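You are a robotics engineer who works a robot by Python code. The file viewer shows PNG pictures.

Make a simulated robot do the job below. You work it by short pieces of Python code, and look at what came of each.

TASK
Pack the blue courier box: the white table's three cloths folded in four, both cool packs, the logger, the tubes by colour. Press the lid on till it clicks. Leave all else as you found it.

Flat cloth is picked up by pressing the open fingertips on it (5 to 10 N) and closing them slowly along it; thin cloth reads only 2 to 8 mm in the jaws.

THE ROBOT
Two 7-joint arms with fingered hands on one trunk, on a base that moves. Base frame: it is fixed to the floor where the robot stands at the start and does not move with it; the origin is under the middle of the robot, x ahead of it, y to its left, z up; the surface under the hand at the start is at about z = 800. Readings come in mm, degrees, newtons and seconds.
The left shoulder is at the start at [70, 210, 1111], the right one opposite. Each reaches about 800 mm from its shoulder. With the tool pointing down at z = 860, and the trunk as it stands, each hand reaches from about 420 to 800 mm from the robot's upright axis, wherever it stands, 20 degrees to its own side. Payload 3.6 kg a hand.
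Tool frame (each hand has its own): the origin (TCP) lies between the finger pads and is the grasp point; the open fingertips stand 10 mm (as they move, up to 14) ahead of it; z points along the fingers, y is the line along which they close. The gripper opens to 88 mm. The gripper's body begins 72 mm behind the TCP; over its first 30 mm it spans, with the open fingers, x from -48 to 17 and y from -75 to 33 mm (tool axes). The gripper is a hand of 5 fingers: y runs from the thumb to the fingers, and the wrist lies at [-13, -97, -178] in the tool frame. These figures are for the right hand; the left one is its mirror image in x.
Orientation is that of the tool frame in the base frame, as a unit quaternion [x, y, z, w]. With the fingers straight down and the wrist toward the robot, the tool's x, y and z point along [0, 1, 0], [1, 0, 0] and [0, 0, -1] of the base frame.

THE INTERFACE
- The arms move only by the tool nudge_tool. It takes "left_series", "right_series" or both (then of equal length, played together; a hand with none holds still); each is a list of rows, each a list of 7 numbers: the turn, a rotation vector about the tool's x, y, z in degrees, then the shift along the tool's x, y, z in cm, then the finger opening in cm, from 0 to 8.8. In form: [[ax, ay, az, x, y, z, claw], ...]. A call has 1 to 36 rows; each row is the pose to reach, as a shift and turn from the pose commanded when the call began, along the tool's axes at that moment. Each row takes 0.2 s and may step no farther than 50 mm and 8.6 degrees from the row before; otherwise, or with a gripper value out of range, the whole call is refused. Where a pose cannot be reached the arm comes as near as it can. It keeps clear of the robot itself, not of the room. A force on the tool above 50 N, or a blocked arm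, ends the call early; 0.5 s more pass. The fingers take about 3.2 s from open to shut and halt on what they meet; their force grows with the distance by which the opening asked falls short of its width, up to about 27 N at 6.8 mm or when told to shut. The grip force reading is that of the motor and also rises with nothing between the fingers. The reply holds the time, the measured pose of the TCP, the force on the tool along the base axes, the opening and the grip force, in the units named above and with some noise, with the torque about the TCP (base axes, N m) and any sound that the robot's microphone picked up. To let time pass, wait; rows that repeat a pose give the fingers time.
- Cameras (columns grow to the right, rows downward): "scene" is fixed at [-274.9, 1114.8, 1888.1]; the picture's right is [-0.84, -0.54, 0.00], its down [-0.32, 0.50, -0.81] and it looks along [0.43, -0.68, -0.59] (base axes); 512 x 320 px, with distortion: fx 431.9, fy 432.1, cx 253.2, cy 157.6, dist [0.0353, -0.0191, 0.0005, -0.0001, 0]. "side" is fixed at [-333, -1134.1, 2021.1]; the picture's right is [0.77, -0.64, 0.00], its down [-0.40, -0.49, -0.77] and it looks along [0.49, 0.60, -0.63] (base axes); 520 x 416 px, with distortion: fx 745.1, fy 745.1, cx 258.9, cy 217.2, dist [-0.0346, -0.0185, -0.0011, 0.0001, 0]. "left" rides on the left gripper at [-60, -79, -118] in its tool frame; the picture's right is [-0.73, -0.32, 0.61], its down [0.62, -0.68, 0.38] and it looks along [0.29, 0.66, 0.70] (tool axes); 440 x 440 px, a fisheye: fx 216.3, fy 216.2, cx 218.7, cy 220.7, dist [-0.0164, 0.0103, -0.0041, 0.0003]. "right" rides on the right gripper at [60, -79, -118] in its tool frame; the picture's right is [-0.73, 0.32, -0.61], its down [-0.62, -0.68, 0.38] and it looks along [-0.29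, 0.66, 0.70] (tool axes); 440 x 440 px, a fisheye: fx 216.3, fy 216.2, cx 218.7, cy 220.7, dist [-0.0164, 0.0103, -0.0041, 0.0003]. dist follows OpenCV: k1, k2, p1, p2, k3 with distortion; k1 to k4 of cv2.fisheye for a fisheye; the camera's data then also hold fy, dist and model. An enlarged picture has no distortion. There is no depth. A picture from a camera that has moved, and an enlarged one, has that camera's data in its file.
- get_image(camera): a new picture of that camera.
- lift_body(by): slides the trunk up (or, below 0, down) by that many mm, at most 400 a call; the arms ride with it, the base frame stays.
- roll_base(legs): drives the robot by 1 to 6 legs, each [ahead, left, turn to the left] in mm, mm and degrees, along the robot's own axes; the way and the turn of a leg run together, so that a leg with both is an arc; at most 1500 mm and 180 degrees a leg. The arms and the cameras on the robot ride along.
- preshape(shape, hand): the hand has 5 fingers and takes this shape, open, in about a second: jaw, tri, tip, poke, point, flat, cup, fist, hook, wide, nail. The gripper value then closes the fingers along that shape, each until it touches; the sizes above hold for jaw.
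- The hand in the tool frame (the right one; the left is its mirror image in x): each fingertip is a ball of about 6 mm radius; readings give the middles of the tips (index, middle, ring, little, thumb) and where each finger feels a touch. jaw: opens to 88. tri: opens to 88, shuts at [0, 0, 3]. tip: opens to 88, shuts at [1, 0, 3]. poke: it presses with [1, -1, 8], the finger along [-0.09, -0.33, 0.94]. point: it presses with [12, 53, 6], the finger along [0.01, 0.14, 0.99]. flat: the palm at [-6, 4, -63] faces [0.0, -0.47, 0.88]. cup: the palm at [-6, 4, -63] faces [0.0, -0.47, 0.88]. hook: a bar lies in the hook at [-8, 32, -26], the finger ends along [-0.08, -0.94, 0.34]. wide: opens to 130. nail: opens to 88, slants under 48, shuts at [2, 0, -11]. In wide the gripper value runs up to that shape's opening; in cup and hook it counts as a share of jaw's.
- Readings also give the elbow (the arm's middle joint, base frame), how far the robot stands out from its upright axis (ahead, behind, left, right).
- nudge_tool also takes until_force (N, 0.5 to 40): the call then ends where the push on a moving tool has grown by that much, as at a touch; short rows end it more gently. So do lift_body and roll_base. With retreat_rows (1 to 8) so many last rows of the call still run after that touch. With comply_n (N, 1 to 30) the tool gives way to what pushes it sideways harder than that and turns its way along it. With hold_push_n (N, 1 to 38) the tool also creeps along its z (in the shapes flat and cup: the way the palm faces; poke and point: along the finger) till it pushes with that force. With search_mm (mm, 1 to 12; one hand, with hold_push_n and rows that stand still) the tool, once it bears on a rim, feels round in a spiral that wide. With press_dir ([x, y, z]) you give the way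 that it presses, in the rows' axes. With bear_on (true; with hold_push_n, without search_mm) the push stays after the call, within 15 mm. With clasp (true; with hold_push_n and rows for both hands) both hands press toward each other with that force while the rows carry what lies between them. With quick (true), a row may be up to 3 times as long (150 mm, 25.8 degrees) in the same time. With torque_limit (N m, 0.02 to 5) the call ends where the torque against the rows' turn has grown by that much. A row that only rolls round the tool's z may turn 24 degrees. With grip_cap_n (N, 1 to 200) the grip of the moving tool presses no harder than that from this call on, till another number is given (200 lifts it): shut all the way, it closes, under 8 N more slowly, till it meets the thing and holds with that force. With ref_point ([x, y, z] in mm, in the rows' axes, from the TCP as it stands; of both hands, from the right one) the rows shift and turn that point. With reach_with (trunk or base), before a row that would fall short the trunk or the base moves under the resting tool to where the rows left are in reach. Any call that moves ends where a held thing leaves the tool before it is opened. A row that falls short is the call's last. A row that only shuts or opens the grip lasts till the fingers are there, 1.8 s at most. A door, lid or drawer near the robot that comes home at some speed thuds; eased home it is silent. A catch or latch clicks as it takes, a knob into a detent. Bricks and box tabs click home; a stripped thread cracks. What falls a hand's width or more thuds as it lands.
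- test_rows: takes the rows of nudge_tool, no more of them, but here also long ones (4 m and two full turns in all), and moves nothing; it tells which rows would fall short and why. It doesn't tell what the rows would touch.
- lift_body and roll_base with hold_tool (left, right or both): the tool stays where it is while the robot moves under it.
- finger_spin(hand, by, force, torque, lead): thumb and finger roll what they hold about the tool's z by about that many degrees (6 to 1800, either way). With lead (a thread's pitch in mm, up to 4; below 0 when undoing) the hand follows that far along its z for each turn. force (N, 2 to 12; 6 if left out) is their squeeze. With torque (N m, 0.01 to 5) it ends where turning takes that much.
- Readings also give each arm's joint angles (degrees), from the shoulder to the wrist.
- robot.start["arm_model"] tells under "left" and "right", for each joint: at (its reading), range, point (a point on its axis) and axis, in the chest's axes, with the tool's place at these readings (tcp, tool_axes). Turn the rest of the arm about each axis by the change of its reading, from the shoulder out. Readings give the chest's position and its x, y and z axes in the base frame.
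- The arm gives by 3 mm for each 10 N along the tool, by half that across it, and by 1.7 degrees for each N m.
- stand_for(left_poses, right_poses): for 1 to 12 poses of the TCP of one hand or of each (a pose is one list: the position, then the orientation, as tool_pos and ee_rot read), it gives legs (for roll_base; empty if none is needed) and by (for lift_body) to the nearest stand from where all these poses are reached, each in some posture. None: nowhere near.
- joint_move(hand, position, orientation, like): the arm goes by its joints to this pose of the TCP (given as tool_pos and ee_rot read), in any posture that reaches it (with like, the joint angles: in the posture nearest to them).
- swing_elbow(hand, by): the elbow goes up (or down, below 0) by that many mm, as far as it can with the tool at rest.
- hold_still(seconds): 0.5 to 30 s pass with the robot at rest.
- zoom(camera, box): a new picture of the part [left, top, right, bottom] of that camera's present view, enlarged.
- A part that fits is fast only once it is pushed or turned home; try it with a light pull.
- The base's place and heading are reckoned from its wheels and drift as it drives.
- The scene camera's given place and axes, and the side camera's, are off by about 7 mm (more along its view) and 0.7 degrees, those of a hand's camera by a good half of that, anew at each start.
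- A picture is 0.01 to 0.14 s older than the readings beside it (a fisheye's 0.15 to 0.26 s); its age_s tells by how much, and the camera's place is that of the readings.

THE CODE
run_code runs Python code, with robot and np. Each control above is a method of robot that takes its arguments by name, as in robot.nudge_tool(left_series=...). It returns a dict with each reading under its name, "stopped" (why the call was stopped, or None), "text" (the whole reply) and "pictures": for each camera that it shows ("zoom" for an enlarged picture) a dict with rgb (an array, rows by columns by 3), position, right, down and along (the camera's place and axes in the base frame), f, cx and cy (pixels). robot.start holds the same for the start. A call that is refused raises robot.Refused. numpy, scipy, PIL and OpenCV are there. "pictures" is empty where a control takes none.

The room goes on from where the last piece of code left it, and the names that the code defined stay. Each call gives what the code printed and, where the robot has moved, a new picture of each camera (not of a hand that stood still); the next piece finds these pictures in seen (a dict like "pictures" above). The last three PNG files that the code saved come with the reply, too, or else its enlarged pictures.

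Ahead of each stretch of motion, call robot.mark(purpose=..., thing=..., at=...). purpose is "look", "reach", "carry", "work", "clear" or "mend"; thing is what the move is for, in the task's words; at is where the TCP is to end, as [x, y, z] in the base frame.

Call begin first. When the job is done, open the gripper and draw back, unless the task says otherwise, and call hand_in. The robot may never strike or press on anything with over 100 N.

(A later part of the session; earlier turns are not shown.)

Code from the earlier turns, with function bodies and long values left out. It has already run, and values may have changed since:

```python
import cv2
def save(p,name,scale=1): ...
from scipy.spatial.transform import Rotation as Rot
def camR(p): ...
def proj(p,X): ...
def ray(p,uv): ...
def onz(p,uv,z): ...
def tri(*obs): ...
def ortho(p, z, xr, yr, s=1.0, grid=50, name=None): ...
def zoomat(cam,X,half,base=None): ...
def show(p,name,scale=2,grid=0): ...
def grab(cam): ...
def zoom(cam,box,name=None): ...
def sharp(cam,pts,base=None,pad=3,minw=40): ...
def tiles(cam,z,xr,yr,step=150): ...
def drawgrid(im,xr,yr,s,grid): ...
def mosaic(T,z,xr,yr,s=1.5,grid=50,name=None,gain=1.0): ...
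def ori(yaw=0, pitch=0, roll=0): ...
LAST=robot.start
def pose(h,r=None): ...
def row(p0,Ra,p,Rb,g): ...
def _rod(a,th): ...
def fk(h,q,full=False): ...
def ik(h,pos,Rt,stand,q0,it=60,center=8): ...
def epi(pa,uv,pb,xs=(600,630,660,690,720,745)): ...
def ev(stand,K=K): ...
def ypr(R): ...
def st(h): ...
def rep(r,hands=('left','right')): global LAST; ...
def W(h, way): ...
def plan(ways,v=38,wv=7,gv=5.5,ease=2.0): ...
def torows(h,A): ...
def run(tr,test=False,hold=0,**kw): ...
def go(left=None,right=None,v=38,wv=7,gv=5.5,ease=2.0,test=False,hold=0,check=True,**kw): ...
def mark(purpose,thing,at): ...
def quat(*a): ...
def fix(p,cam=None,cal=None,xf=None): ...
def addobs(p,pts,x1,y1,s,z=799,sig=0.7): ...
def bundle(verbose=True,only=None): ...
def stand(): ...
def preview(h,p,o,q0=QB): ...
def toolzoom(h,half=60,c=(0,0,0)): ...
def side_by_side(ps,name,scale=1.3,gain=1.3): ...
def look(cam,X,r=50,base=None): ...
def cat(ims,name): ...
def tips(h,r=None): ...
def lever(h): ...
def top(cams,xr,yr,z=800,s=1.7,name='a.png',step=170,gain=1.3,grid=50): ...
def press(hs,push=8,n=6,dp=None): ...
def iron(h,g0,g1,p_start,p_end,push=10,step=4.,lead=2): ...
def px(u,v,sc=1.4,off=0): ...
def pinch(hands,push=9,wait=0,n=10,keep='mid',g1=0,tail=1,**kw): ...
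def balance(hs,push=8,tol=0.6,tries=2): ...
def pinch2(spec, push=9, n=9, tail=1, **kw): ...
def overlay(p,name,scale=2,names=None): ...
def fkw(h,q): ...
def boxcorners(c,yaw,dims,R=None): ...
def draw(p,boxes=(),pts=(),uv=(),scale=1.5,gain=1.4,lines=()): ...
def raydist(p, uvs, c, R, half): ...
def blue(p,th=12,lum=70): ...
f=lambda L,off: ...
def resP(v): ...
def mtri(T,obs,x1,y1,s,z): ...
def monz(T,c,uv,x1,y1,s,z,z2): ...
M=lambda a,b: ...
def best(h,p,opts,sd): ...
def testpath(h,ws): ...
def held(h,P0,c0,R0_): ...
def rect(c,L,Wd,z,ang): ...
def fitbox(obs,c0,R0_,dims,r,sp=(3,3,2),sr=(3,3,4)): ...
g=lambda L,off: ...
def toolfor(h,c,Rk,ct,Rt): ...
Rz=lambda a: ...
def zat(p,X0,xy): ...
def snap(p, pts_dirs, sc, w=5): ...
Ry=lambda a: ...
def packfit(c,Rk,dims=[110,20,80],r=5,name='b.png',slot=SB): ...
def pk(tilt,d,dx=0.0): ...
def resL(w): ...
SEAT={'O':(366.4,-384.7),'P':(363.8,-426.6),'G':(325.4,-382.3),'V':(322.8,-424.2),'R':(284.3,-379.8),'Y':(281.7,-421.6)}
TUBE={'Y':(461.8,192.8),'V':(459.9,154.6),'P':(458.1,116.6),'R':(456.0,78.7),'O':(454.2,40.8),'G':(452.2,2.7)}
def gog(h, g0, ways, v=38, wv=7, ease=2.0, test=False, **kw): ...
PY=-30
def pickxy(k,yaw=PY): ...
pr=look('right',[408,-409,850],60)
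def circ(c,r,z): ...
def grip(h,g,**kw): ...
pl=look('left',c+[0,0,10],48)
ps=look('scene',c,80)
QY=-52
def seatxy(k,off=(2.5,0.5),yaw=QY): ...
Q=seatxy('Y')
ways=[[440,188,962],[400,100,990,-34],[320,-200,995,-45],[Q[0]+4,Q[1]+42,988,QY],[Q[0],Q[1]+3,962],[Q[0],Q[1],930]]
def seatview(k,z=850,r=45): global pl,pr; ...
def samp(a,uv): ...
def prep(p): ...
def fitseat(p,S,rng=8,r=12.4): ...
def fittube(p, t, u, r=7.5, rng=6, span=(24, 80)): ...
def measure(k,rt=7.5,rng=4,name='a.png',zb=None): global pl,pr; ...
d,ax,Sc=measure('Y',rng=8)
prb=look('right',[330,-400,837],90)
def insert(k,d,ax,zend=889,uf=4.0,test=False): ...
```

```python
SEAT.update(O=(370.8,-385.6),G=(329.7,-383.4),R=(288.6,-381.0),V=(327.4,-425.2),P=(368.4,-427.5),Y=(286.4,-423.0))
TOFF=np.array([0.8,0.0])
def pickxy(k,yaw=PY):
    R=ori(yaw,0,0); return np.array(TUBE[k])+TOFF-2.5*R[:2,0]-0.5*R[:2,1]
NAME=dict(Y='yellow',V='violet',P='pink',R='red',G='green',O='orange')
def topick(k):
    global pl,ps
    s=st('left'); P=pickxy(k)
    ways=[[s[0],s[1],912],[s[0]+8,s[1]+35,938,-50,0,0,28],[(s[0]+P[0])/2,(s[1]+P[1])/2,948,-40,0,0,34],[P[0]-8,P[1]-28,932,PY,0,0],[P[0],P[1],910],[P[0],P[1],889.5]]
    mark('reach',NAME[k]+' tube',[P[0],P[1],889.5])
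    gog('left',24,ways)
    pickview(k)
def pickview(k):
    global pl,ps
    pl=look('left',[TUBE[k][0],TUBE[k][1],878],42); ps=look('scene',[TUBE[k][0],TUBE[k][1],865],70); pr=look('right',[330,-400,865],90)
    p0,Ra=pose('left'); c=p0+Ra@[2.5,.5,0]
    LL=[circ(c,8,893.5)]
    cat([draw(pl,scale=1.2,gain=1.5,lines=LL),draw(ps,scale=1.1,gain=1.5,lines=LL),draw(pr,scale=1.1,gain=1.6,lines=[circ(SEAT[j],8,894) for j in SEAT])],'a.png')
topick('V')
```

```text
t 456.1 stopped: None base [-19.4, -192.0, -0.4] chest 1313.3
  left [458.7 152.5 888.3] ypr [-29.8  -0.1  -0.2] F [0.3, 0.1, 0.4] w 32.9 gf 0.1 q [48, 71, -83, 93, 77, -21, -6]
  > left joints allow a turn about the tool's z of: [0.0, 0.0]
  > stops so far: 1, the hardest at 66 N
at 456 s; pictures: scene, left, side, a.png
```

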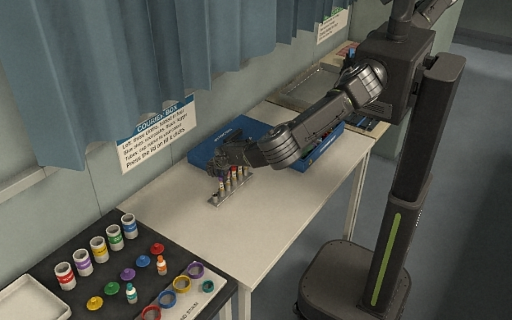

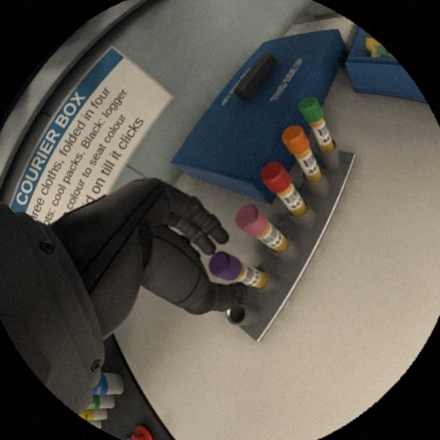

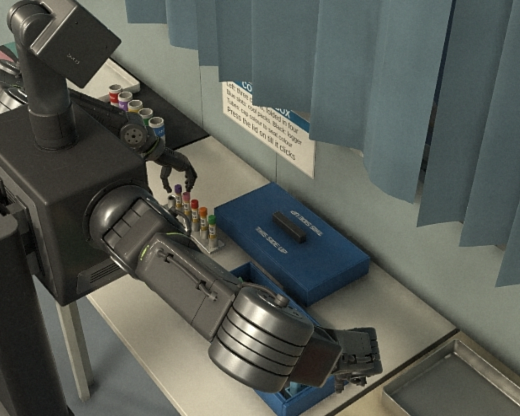

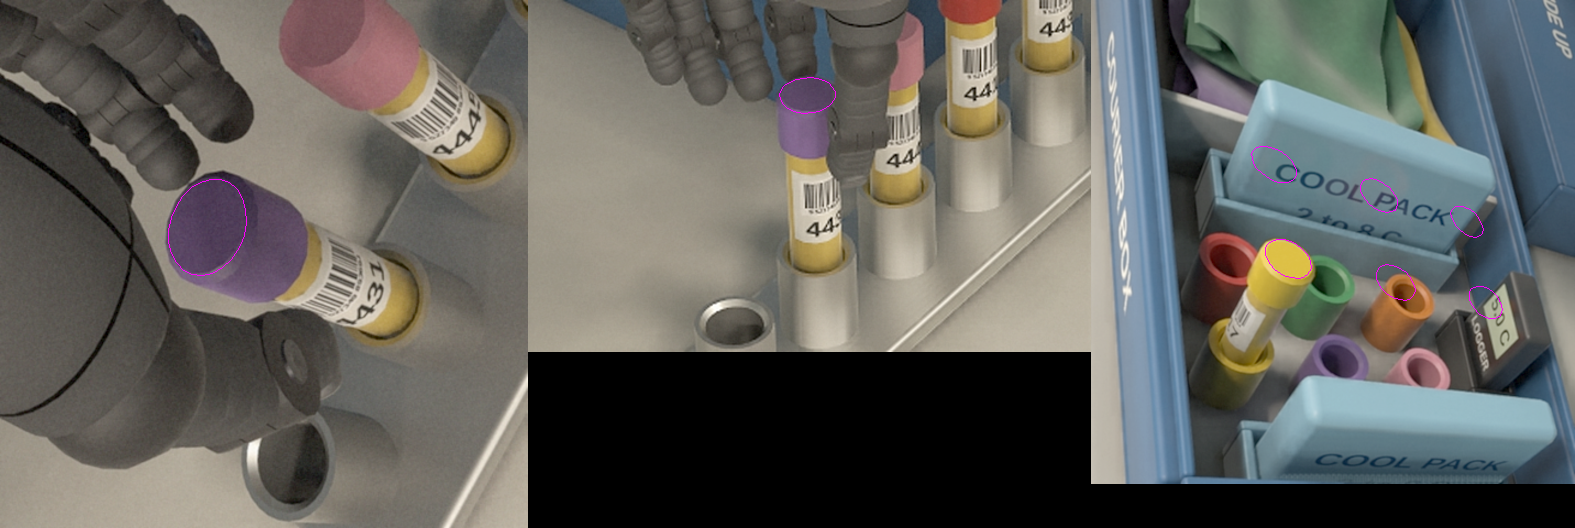

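```python
ZP={}
def carry(k):
    global d,ax,Sc
    s=st('left'); ZP[k]=s[2]; Q=seatxy(k); dz=s[2]-890
    mark('reach',NAME[k]+' tube',s)
    grip('left',4,grip_cap_n=10)
    if LAST['left_gripper_width']<6: raise RuntimeError('no tube')
    mark('carry',NAME[k]+' tube',[Q[0],Q[1],s[2]])
    s=st('left')
    go(left=[[s[0],s[1],s[2]+42]],v=14,ease=1.5,until_force=8)
    if LAST['stopped']: raise RuntimeError('stopped')
    ways=[[s[0]-16,s[1]-1,962],[s[0]-50,s[1]-70,992,-34],[(Q[0]*2+400)/3,-230,997,-45],[Q[0]+2,Q[1]+36,992,QY],[Q[0],Q[1]+2,968],[Q[0],Q[1],930+dz]]
    go(left=ways)
    d,ax,Sc=measure(k)
carry('V')
```

```text
t 457.6 stopped: None base [-19.4, -192.0, -0.4] chest 1313.3
  left [458.8 152.3 888.2] ypr [-29.8  -0.1  -0.2] F [0.3, 0.1, 0.2] w 12.3 gf 7.7 q [48, 71, -83, 93, 77, -21, -6]
  > left_mean force: [0.26, 0.11, 0.35]
  > left_touch: [[-2.9, 7.1, 3.4], [8.2, 7.7, 3.3], -, -, [1.4, -8.2, 2.6]]
  > right_mean force: [-0.04, 0.27, -0.26]
  > left joints allow a turn about the tool's z of: [0.0, 0.0]
  > stops so far: 1, the hardest at 66 N
t 460.0 stopped: None base [-19.4, -192.0, -0.4] chest 1313.3
  left [459.  152.4 930.6] ypr [-29.8  -0.1  -0.2] F [-0.8, 0.6, 0.3] w 12.3 gf 7.0 q [50, 75, -81, 100, 77, -26, -4]
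  > left_touch: [[-2.6, 6.7, 2.7], [7.5, 8.3, 3.0], -, -, [0.6, -8.6, 2.5]]
  > left joints allow a turn about the tool's z of: [0.0, 0.0]
  > stops so far: 1, the hardest at 66 N
t 465.5 stopped: None base [-19.4, -192.0, -0.4] chest 1312.2
  left [ 324.3 -426.4  926.6] ypr [-52.1  -0.   -0.1] F [0.1, 0.0, 0.8] w 13.1 gf 6.5 q [50, -7, -93, 89, 23, -65, 50]
  > left_touch: [[-2.6, 7.1, 2.7], [7.8, 7.5, 3.1], -, -, [1.6, -9.0, 2.1]]
  > left joints allow a turn about the tool's z of: [90.0, -20.0]
  > stops so far: 1, the hardest at 66 N
left seat [ 331.5 -426.5] 21 tube 65 -1.5 -1.3
right seat [ 329.  -423.5] 21 tube 73 0.8 -1.0
tube axis at rim minus seat [-1.1  1.6] axis tilt deg (bottom toward x,y) [-1.5  0.1]
at 466 s; pictures: scene, left, side, a.png
```

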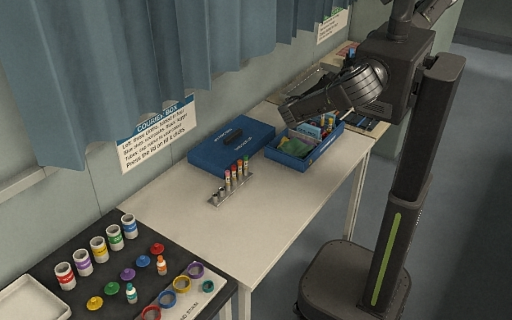

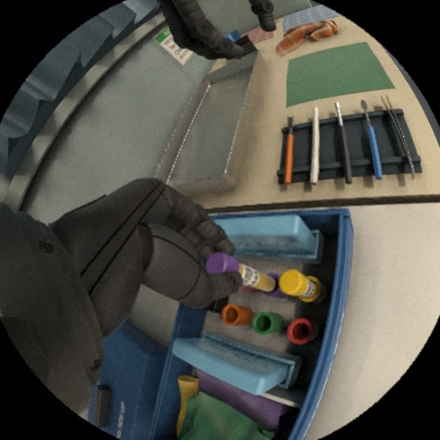

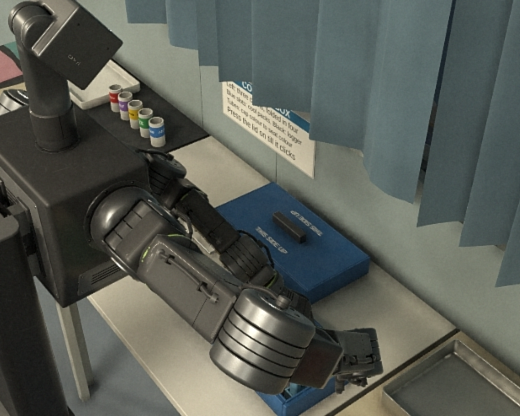

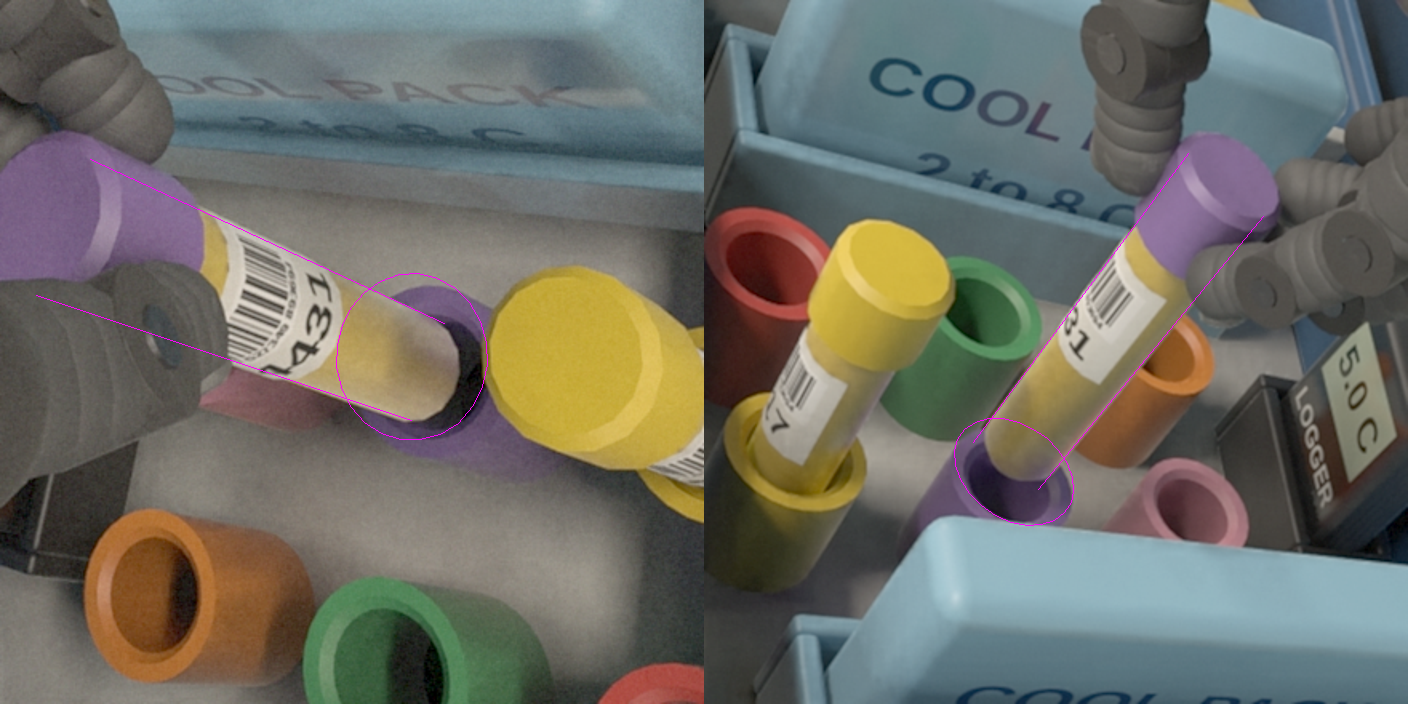

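```python
SEAT.update(O=(371.0,-386.1),G=(329.8,-383.8),R=(288.6,-381.5),Y=(286.3,-423.6),V=(327.5,-425.9),P=(368.7,-428.2))
def fitseats(p,rng=5,r=12.4):
    a=prep(p); an=np.linspace(0,2*np.pi,48,endpoint=False); U=np.c_[np.cos(an),np.sin(an)]
    C0=np.repeat(np.array(list(SEAT.values())),48,0); U=np.tile(U,(6,1)); H,W_=a.shape[:2]
    uv=proj(p,np.c_[C0+r*U,np.full(len(U),837.3)]); ok=(uv[:,0]>20)&(uv[:,0]<W_-20)&(uv[:,1]>20)&(uv[:,1]<H-20); C0=C0[ok]; U=U[ok]; n=len(U)
    def sc(D):
        C=C0+D[:,None]
        f=lambda rr:samp(a,proj(p,np.concatenate([C+rr*U,np.full((len(D),n,1),837.3)],-1).reshape(-1,3))).reshape(len(D),n,3)
        return np.minimum(np.linalg.norm(f(r+.4)-f(r-.4),axis=2),35).mean(1)
    b=np.zeros(2)
    for R_,stp in ((rng,.4),(.5,.1)):
        g=np.arange(-R_,R_+.01,stp); D=b+np.array(np.meshgrid(g,g)).reshape(2,-1).T; s=sc(D); b=D[s.argmax()]
    return b,s.max()
def measure(k,rt=7.5,rng=4,name='a.png'):
    global pl,pr
    p0,Ra=pose('left'); S=np.array(SEAT[k]); t=p0+Ra@[2.5,.5,ZP.get(k,890)-894]; u=Ra[:,2]
    M=np.mean(list(SEAT.values()),0); cc=(S*.55+M*.45)
    pl=look('left',[cc[0],cc[1],858],66); pr=look('right',[cc[0],cc[1],866],75)
    A_=[];b_=[];ims=[];ns=[];Sc=[]
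    for p in (pl,pr):
        b,s=fitseats(p,rng); c=S+b; n,o,A,B,s2,nn=fittube(p,t,u,rt); Sc.append(b)
        A_.append(n[:2]); b_.append(n@(o-np.r_[c,837.6])); ns.append(n)
        print(p['cam'],'seats shift',b.round(1),round(s),'tube',round(s2),((A-t)@nn).round(1),((B-t-90*u)@nn).round(1))
        ims.append(draw(p,scale=1.7,gain=1.6,lines=[circ(np.array(v)+b,12.4,837.3) for v in SEAT.values()]+[[A+rt*nn,B+rt*nn],[A-rt*nn,B-rt*nn]]))
    d=np.linalg.solve(A_,b_); ax=np.cross(*ns); ax*=-np.sign(ax[2])/np.linalg.norm(ax)
    print('tube axis at rim minus seat',d.round(1),'axis tilt deg (bottom toward x,y)',np.degrees(ax[:2]).round(1))
    cat(ims,name); return d,ax,Sc
d,ax,Sc=measure('V')
```

```text
left seats shift [0.6 1.2] 23 tube 59 -1.0 -1.6
right seats shift [ 0.3 -0. ] 23 tube 71 0.6 -1.0
tube axis at rim minus seat [-2.3  1.2] axis tilt deg (bottom toward x,y) [-0.9  0.6]
at 466 s; pictures: a.png
```

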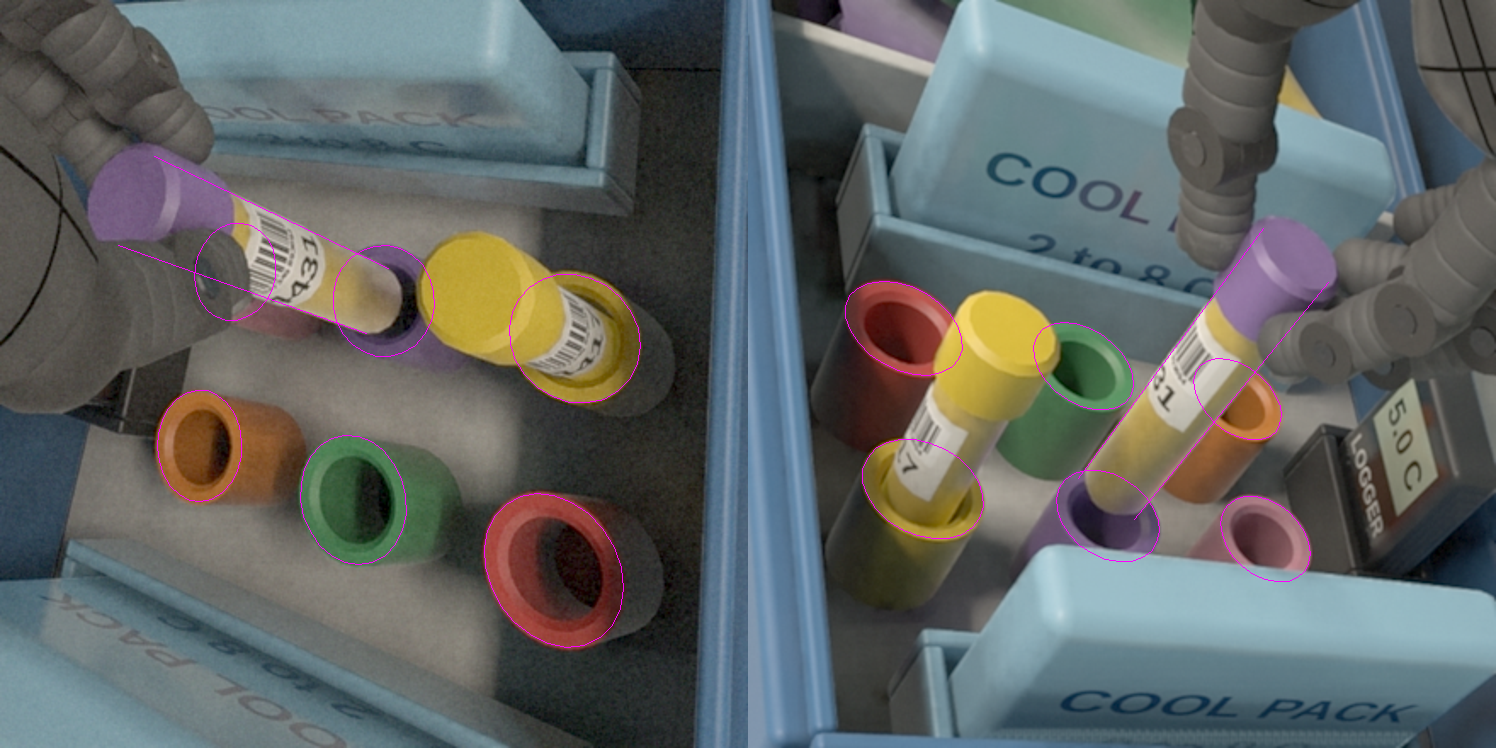

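```python
def insert(k,d,ax,uf=4.0,test=False):
    p0,Ra=pose('left'); c=np.r_[np.array(SEAT[k])+d,837.6]; z0=ZP[k]
    v=np.cross(ax,[0,0,-1.]); D=Rot.from_rotvec(v).as_matrix()
    pn=np.r_[SEAT[k],837.6]+D@(p0-c); w=np.r_[pn,ypr(D@Ra)]
    w1=w.copy(); w1[2]=min(p0[2]-2,z0+36); w2=w.copy(); w2[2]=z0-0.7
    print(w1.round(1))
    r=go(left=[list(w1),list(w2)],v=5,wv=1.5,ease=1,until_force=uf,test=test)
    seatview(k); return r
insert('V',d,ax)
```

```text
[ 325.1 -426.7  924.3  -52.1    1.     0.3]
t 468.0 stopped: None base [-19.4, -192.0, -0.4] chest 1312.8
  left [ 324.8 -426.3  888. ] ypr [-52.1   0.8   0.2] F [-0.3, 0.2, 0.2] w 12.9 gf 6.5 q [44, -7, -92, 83, 17, -60, 48]
  > left_touch: [[-2.0, 6.7, 2.9], [8.1, 8.2, 2.3], -, -, [1.5, -8.9, 1.9]]
  > left joints allow a turn about the tool's z of: [80.0, -20.0]
  > stops so far: 1, the hardest at 66 N
at 468 s; pictures: scene, left, side, a.png
```

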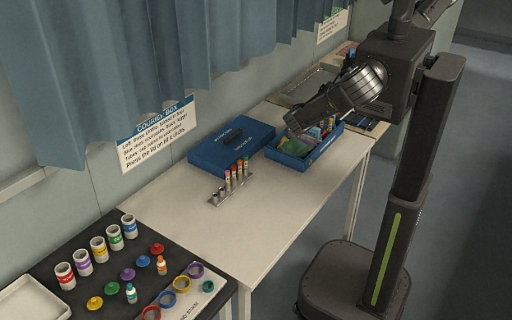

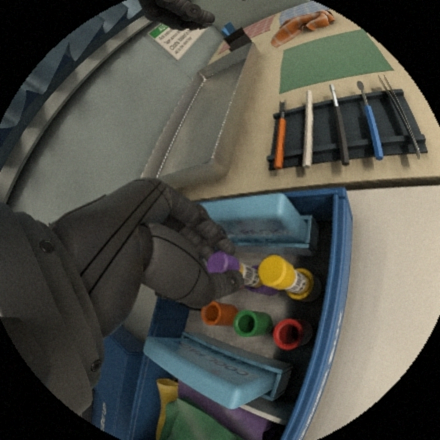

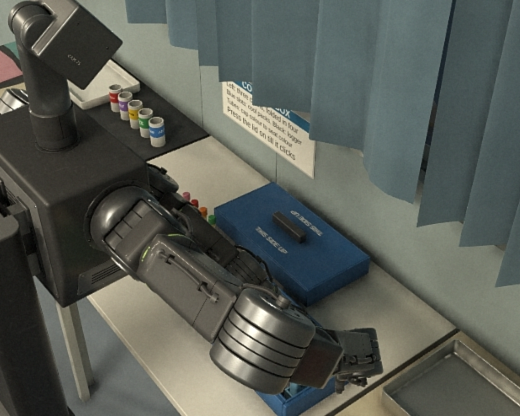

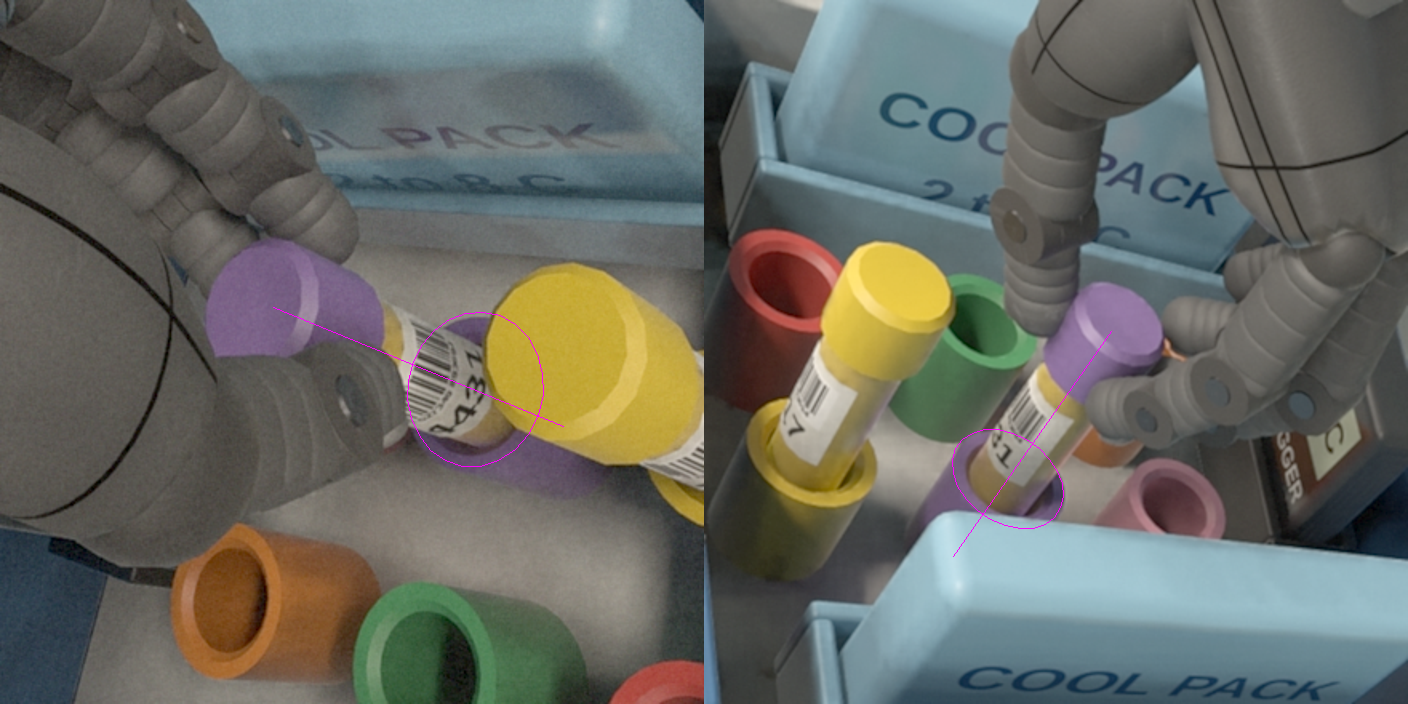

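```python
topick('P')
```

```text
t 473.5 stopped: None base [-19.4, -192.0, -0.4] chest 1313.0
  left [456.9 115.4 890. ] ypr [-30.    0.2   0. ] F [0.1, 0.4, 0.6] w 32.1 gf 0.2 q [50, 69, -86, 98, 61, -22, 12]
  > left joints allow a turn about the tool's z of: [0.0, 0.0]
  > stops so far: 1, the hardest at 66 N
at 474 s; pictures: scene, left, side, a.png
```

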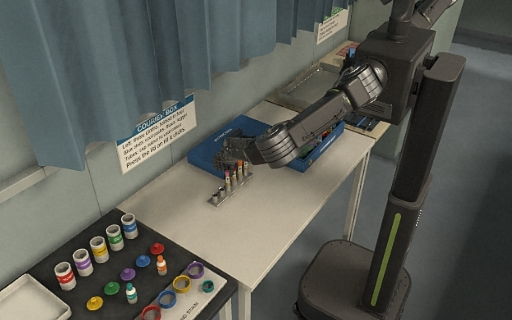

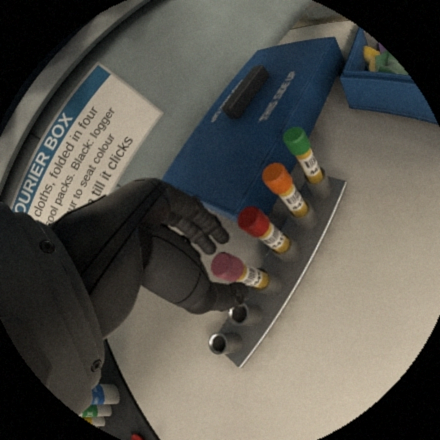

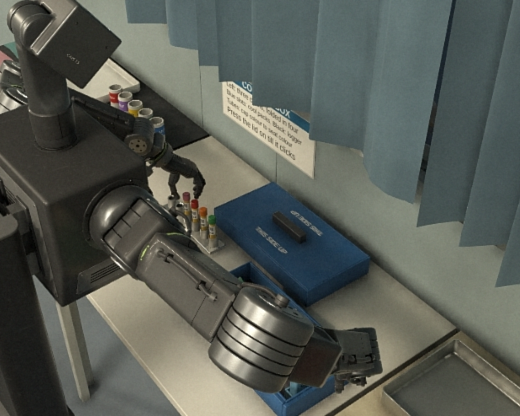

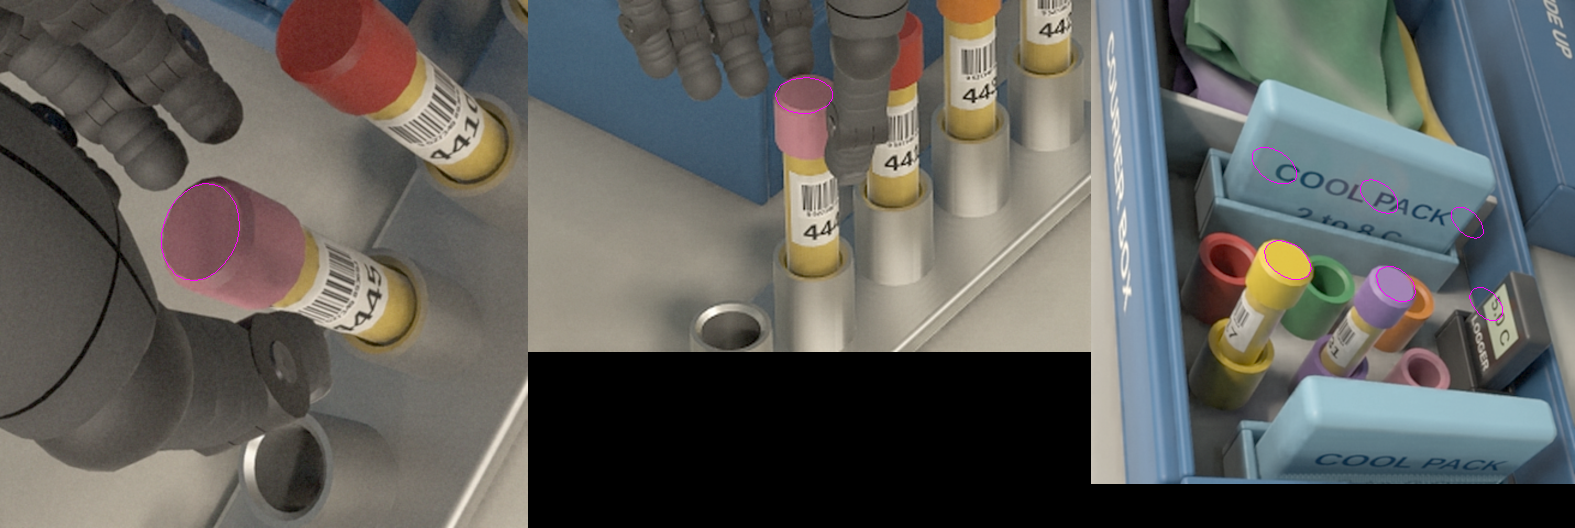

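```python
carry('P')
```

```text
t 475.7 stopped: None base [-19.4, -192.0, -0.4] chest 1313.0
  left [457.  115.  889.9] ypr [-30.    0.2   0. ] F [0.1, 0.0, 0.6] w 12.7 gf 7.3 q [50, 69, -86, 98, 60, -22, 12]
  > left_mean force: [0.3, 0.27, 0.68]
  > left_touch: [[-3.4, 8.0, 3.1], [7.5, 8.1, 3.5], -, -, [0.5, -8.9, 1.7]]
  > right_mean force: [0.04, 0.27, -0.33]
  > left joints allow a turn about the tool's z of: [0.0, 0.0]
  > stops so far: 1, the hardest at 66 N
t 478.0 stopped: None base [-19.4, -192.0, -0.4] chest 1313.0
  left [457.  114.9 931.9] ypr [-30.    0.2   0. ] F [-0.1, 0.1, 0.3] w 12.9 gf 7.2 q [53, 73, -84, 104, 64, -27, 11]
  > left_touch: [[-3.5, 8.2, 3.5], [6.8, 8.2, 3.2], -, -, [0.5, -9.0, 2.0]]
  > left joints allow a turn about the tool's z of: [0.0, 0.0]
  > stops so far: 1, the hardest at 66 N
t 483.0 stopped: None base [-19.4, -192.0, -0.4] chest 1312.1
  left [ 366.4 -430.   929.3] ypr [-52.    0.    0.1] F [0.1, 0.6, 0.4] w 12.5 gf 6.9 q [54, -8, -92, 82, 29, -60, 46]
  > left_touch: [[-3.7, 7.4, 3.7], [7.2, 7.5, 3.6], -, -, [-0.2, -9.7, 1.5]]
  > left joints allow a turn about the tool's z of: [80.0, -30.0]
  > stops so far: 1, the hardest at 66 N
left seats shift [0.3 1.3] 22 tube 59 0.2 -2.6
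right seats shift [ 0.1 -0.1] 20 tube 73 0.7 -0.5
tube axis at rim minus seat [0.6 0.8] axis tilt deg (bottom toward x,y) [0.8 1.7]
at 483 s; pictures: scene, left, side, a.png
```

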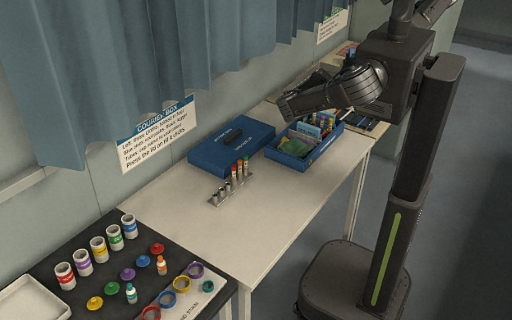

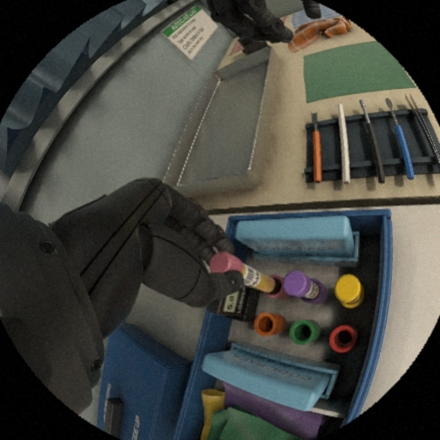

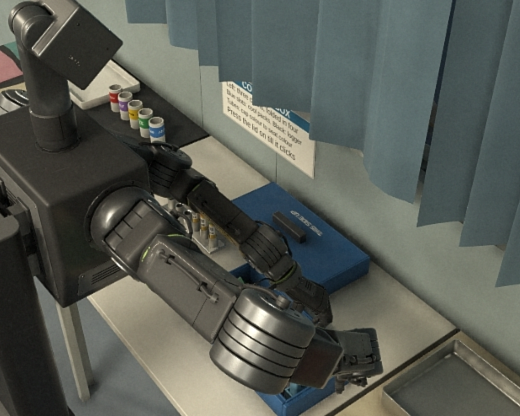

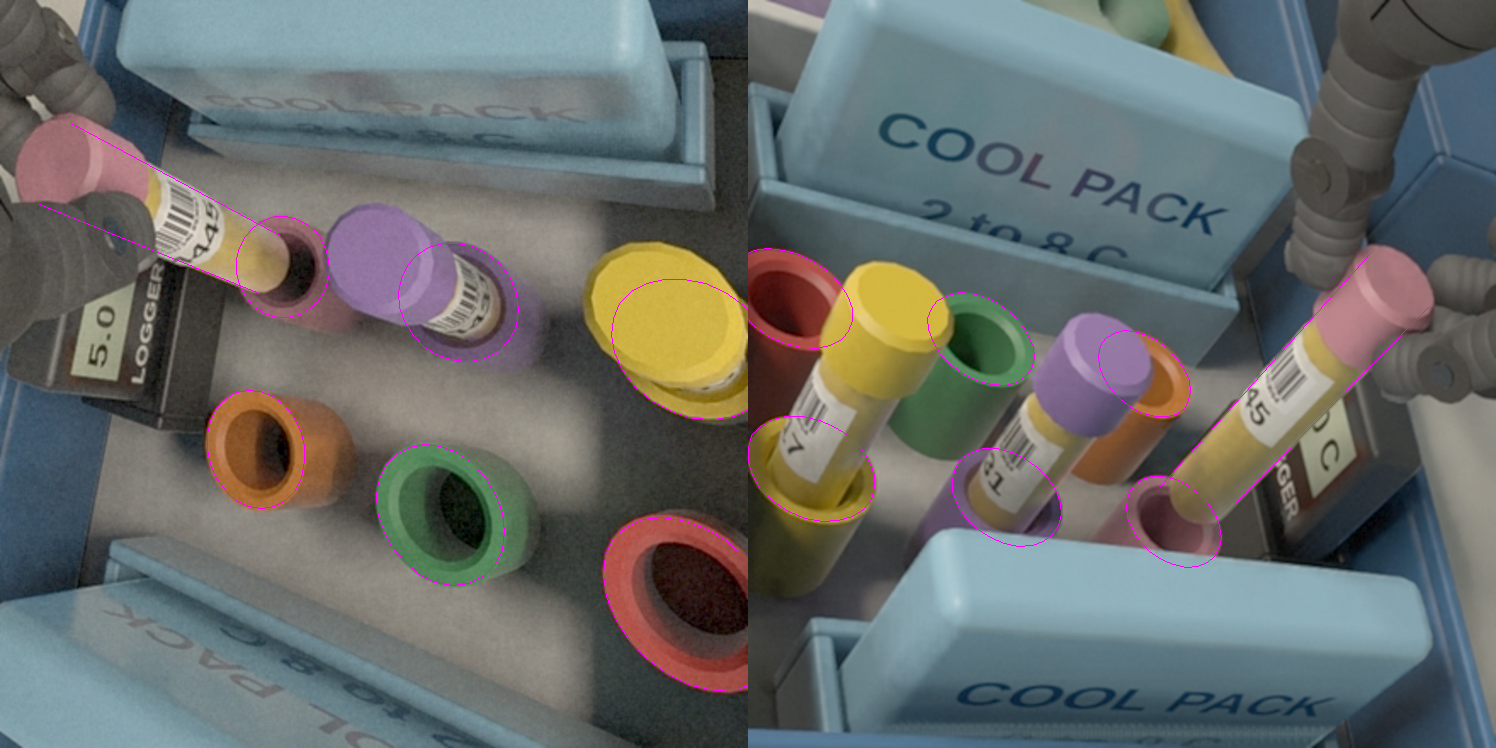

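```python
insert('P',d,ax)
```

```text
[ 367.1 -428.1  926.   -52.     0.9   -1.5]
t 485.8 stopped: None base [-19.4, -192.0, -0.4] chest 1312.1
  left [ 367.  -427.8  889.3] ypr [-52.    1.1  -1.5] F [-0.1, 0.6, 0.5] w 12.5 gf 7.4 q [50, -7, -93, 76, 25, -53, 46]
  > left_touch: [[-3.7, 6.9, 3.7], [6.6, 7.9, 3.3], -, -, [1.9, -9.2, 1.7]]
  > left joints allow a turn about the tool's z of: [70.0, -30.0]
  > stops so far: 1, the hardest at 66 N
at 486 s; pictures: scene, left, side, a.png
```

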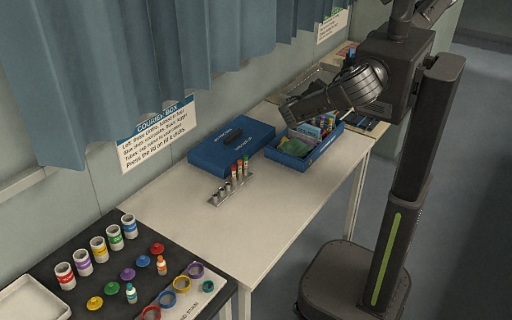

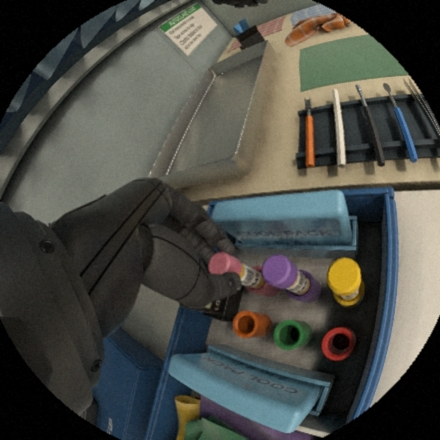

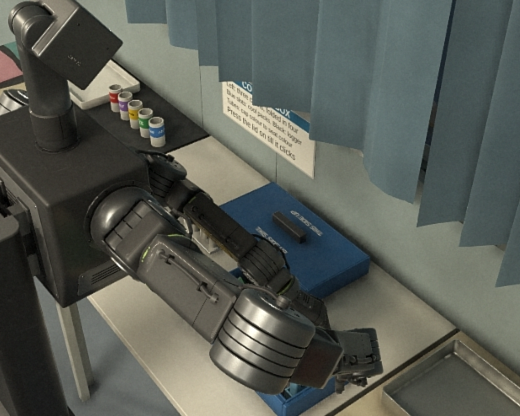

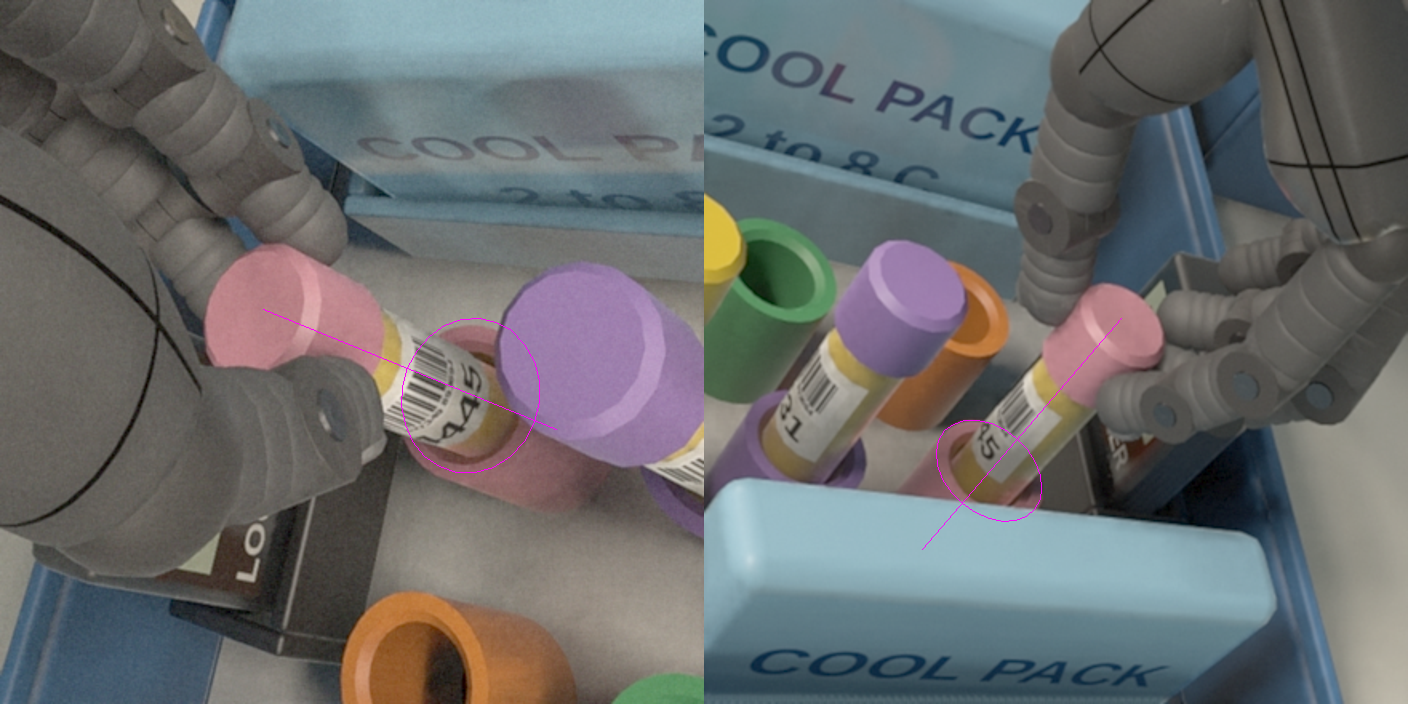

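```python
topick('R')
```

```text
t 491.1 stopped: None base [-19.4, -192.0, -0.4] chest 1311.4
  left [454.5  77.6 889.9] ypr [-30.3  -0.1  -0.1] F [-0.5, 0.4, 0.3] w 33.2 gf 0.2 q [51, 66, -88, 102, 49, -26, 25]
  > left joints allow a turn about the tool's z of: [0.0, -70.0]
  > stops so far: 1, the hardest at 66 N
at 491 s; pictures: scene, left, side, a.png
```

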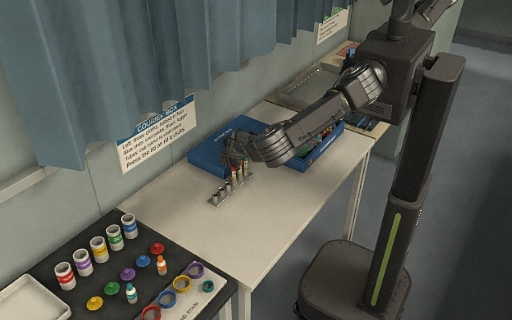

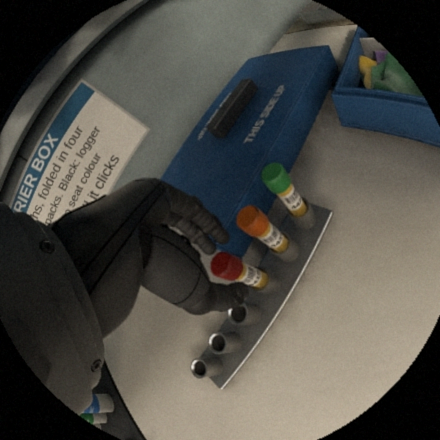

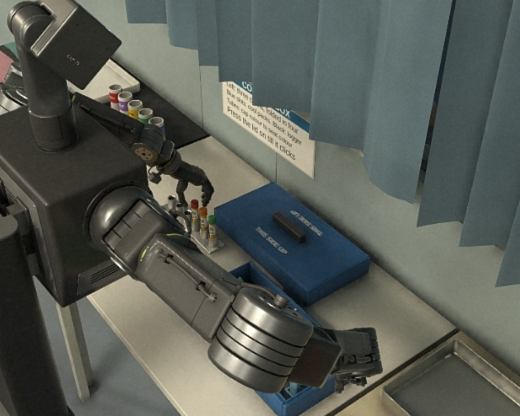

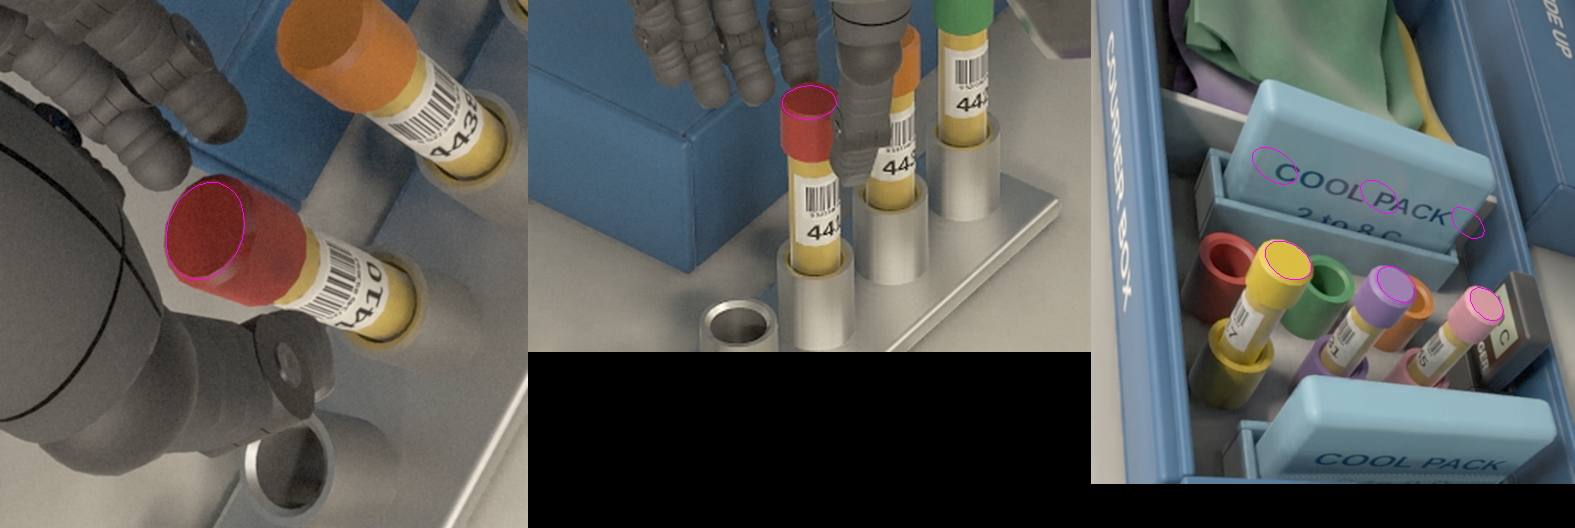

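```python
carry('R')
```

```text
t 493.6 stopped: None base [-19.4, -192.0, -0.4] chest 1311.4
  left [455.3  77.4 889.2] ypr [-30.3  -0.1  -0.1] F [-0.1, 0.3, 0.5] w 12.2 gf 7.4 q [51, 66, -88, 102, 49, -26, 25]
  > left_mean force: [-0.11, 0.26, 0.41]
  > left_touch: [[-4.6, 6.7, 2.2], [7.2, 6.7, 3.7], -, -, [-0.1, -9.0, 2.2]]
  > right_mean force: [0.01, 0.27, -0.73]
  > left joints allow a turn about the tool's z of: [0.0, -70.0]
  > stops so far: 1, the hardest at 66 N
t 495.8 stopped: None base [-19.4, -192.0, -0.4] chest 1311.4
  left [454.9  77.1 930.9] ypr [-30.3  -0.2  -0.1] F [0.2, 0.6, 0.5] w 12.5 gf 6.8 q [55, 70, -86, 108, 54, -31, 23]
  > left_touch: [[-3.6, 7.3, 3.2], [6.7, 6.9, 2.9], -, -, [1.0, -9.9, 2.1]]
  > left joints allow a turn about the tool's z of: [0.0, -60.0]
  > stops so far: 1, the hardest at 66 N
t 500.5 stopped: None base [-19.4, -192.0, -0.4] chest 1311.7
  left [ 288.9 -384.5  929.5] ypr [-51.9   0.    0.1] F [0.0, -0.1, 0.6] w 12.0 gf 6.8 q [59, -1, -104, 103, 23, -67, 66]
  > left_touch: [[-4.2, 7.5, 2.6], [7.2, 6.0, 5.0], -, -, [0.1, -10.0, 2.7]]
  > left joints allow a turn about the tool's z of: [50.0, -20.0]
  > stops so far: 1, the hardest at 66 N
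left seats shift [1.3 0.5] 15 tube 59 2.0 1.4
right seats shift [ 0.2 -0.3] 19 tube 64 -1.5 -1.8
tube axis at rim minus seat [-0.3 -3.2] axis tilt deg (bottom toward x,y) [0.1 0.4]
at 500 s; pictures: scene, left, side, a.png
```

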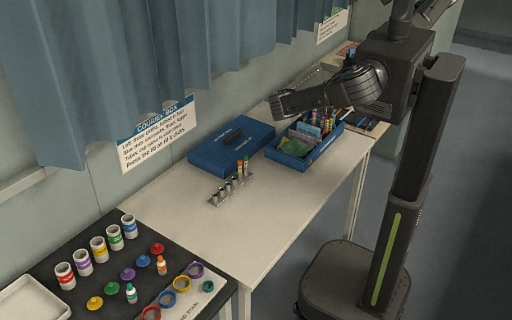

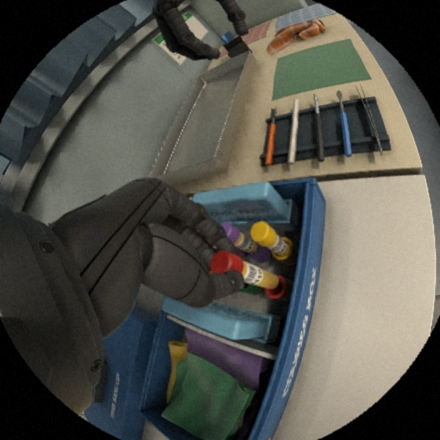

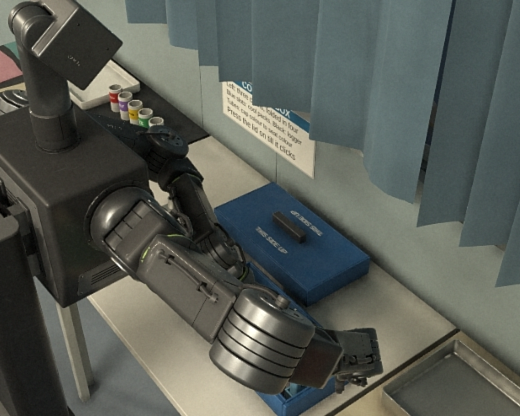

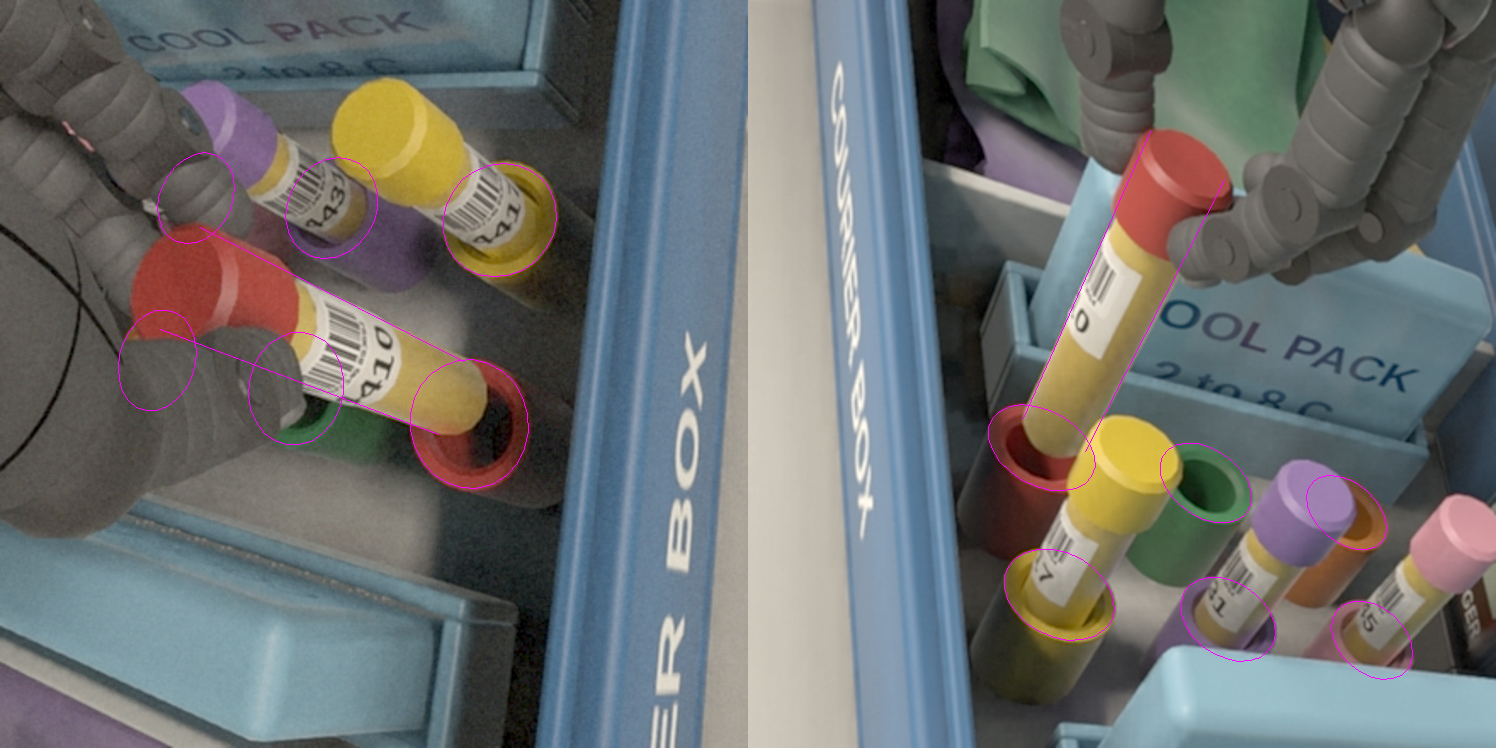

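```python
insert('R',d,ax)
```

```text
[ 289.4 -380.6  925.9  -51.9    0.3   -0.2]
t 503.2 stopped: None base [-19.4, -192.0, -0.4] chest 1312.0
  left [ 289.3 -379.8  889.9] ypr [-51.9  -0.1  -0.4] F [-0.8, 0.5, 0.7] w 9.3 gf 7.0 q [56, -1, -107, 98, 19, -62, 67]
  > left_touch: [[-2.7, 8.0, 3.8], [6.7, 6.6, 4.4], -, -, [1.2, -10.2, 3.1]]
  > left joints allow a turn about the tool's z of: [40.0, -20.0]
  > stops so far: 1, the hardest at 66 N
at 503 s; pictures: scene, left, side, a.png
```

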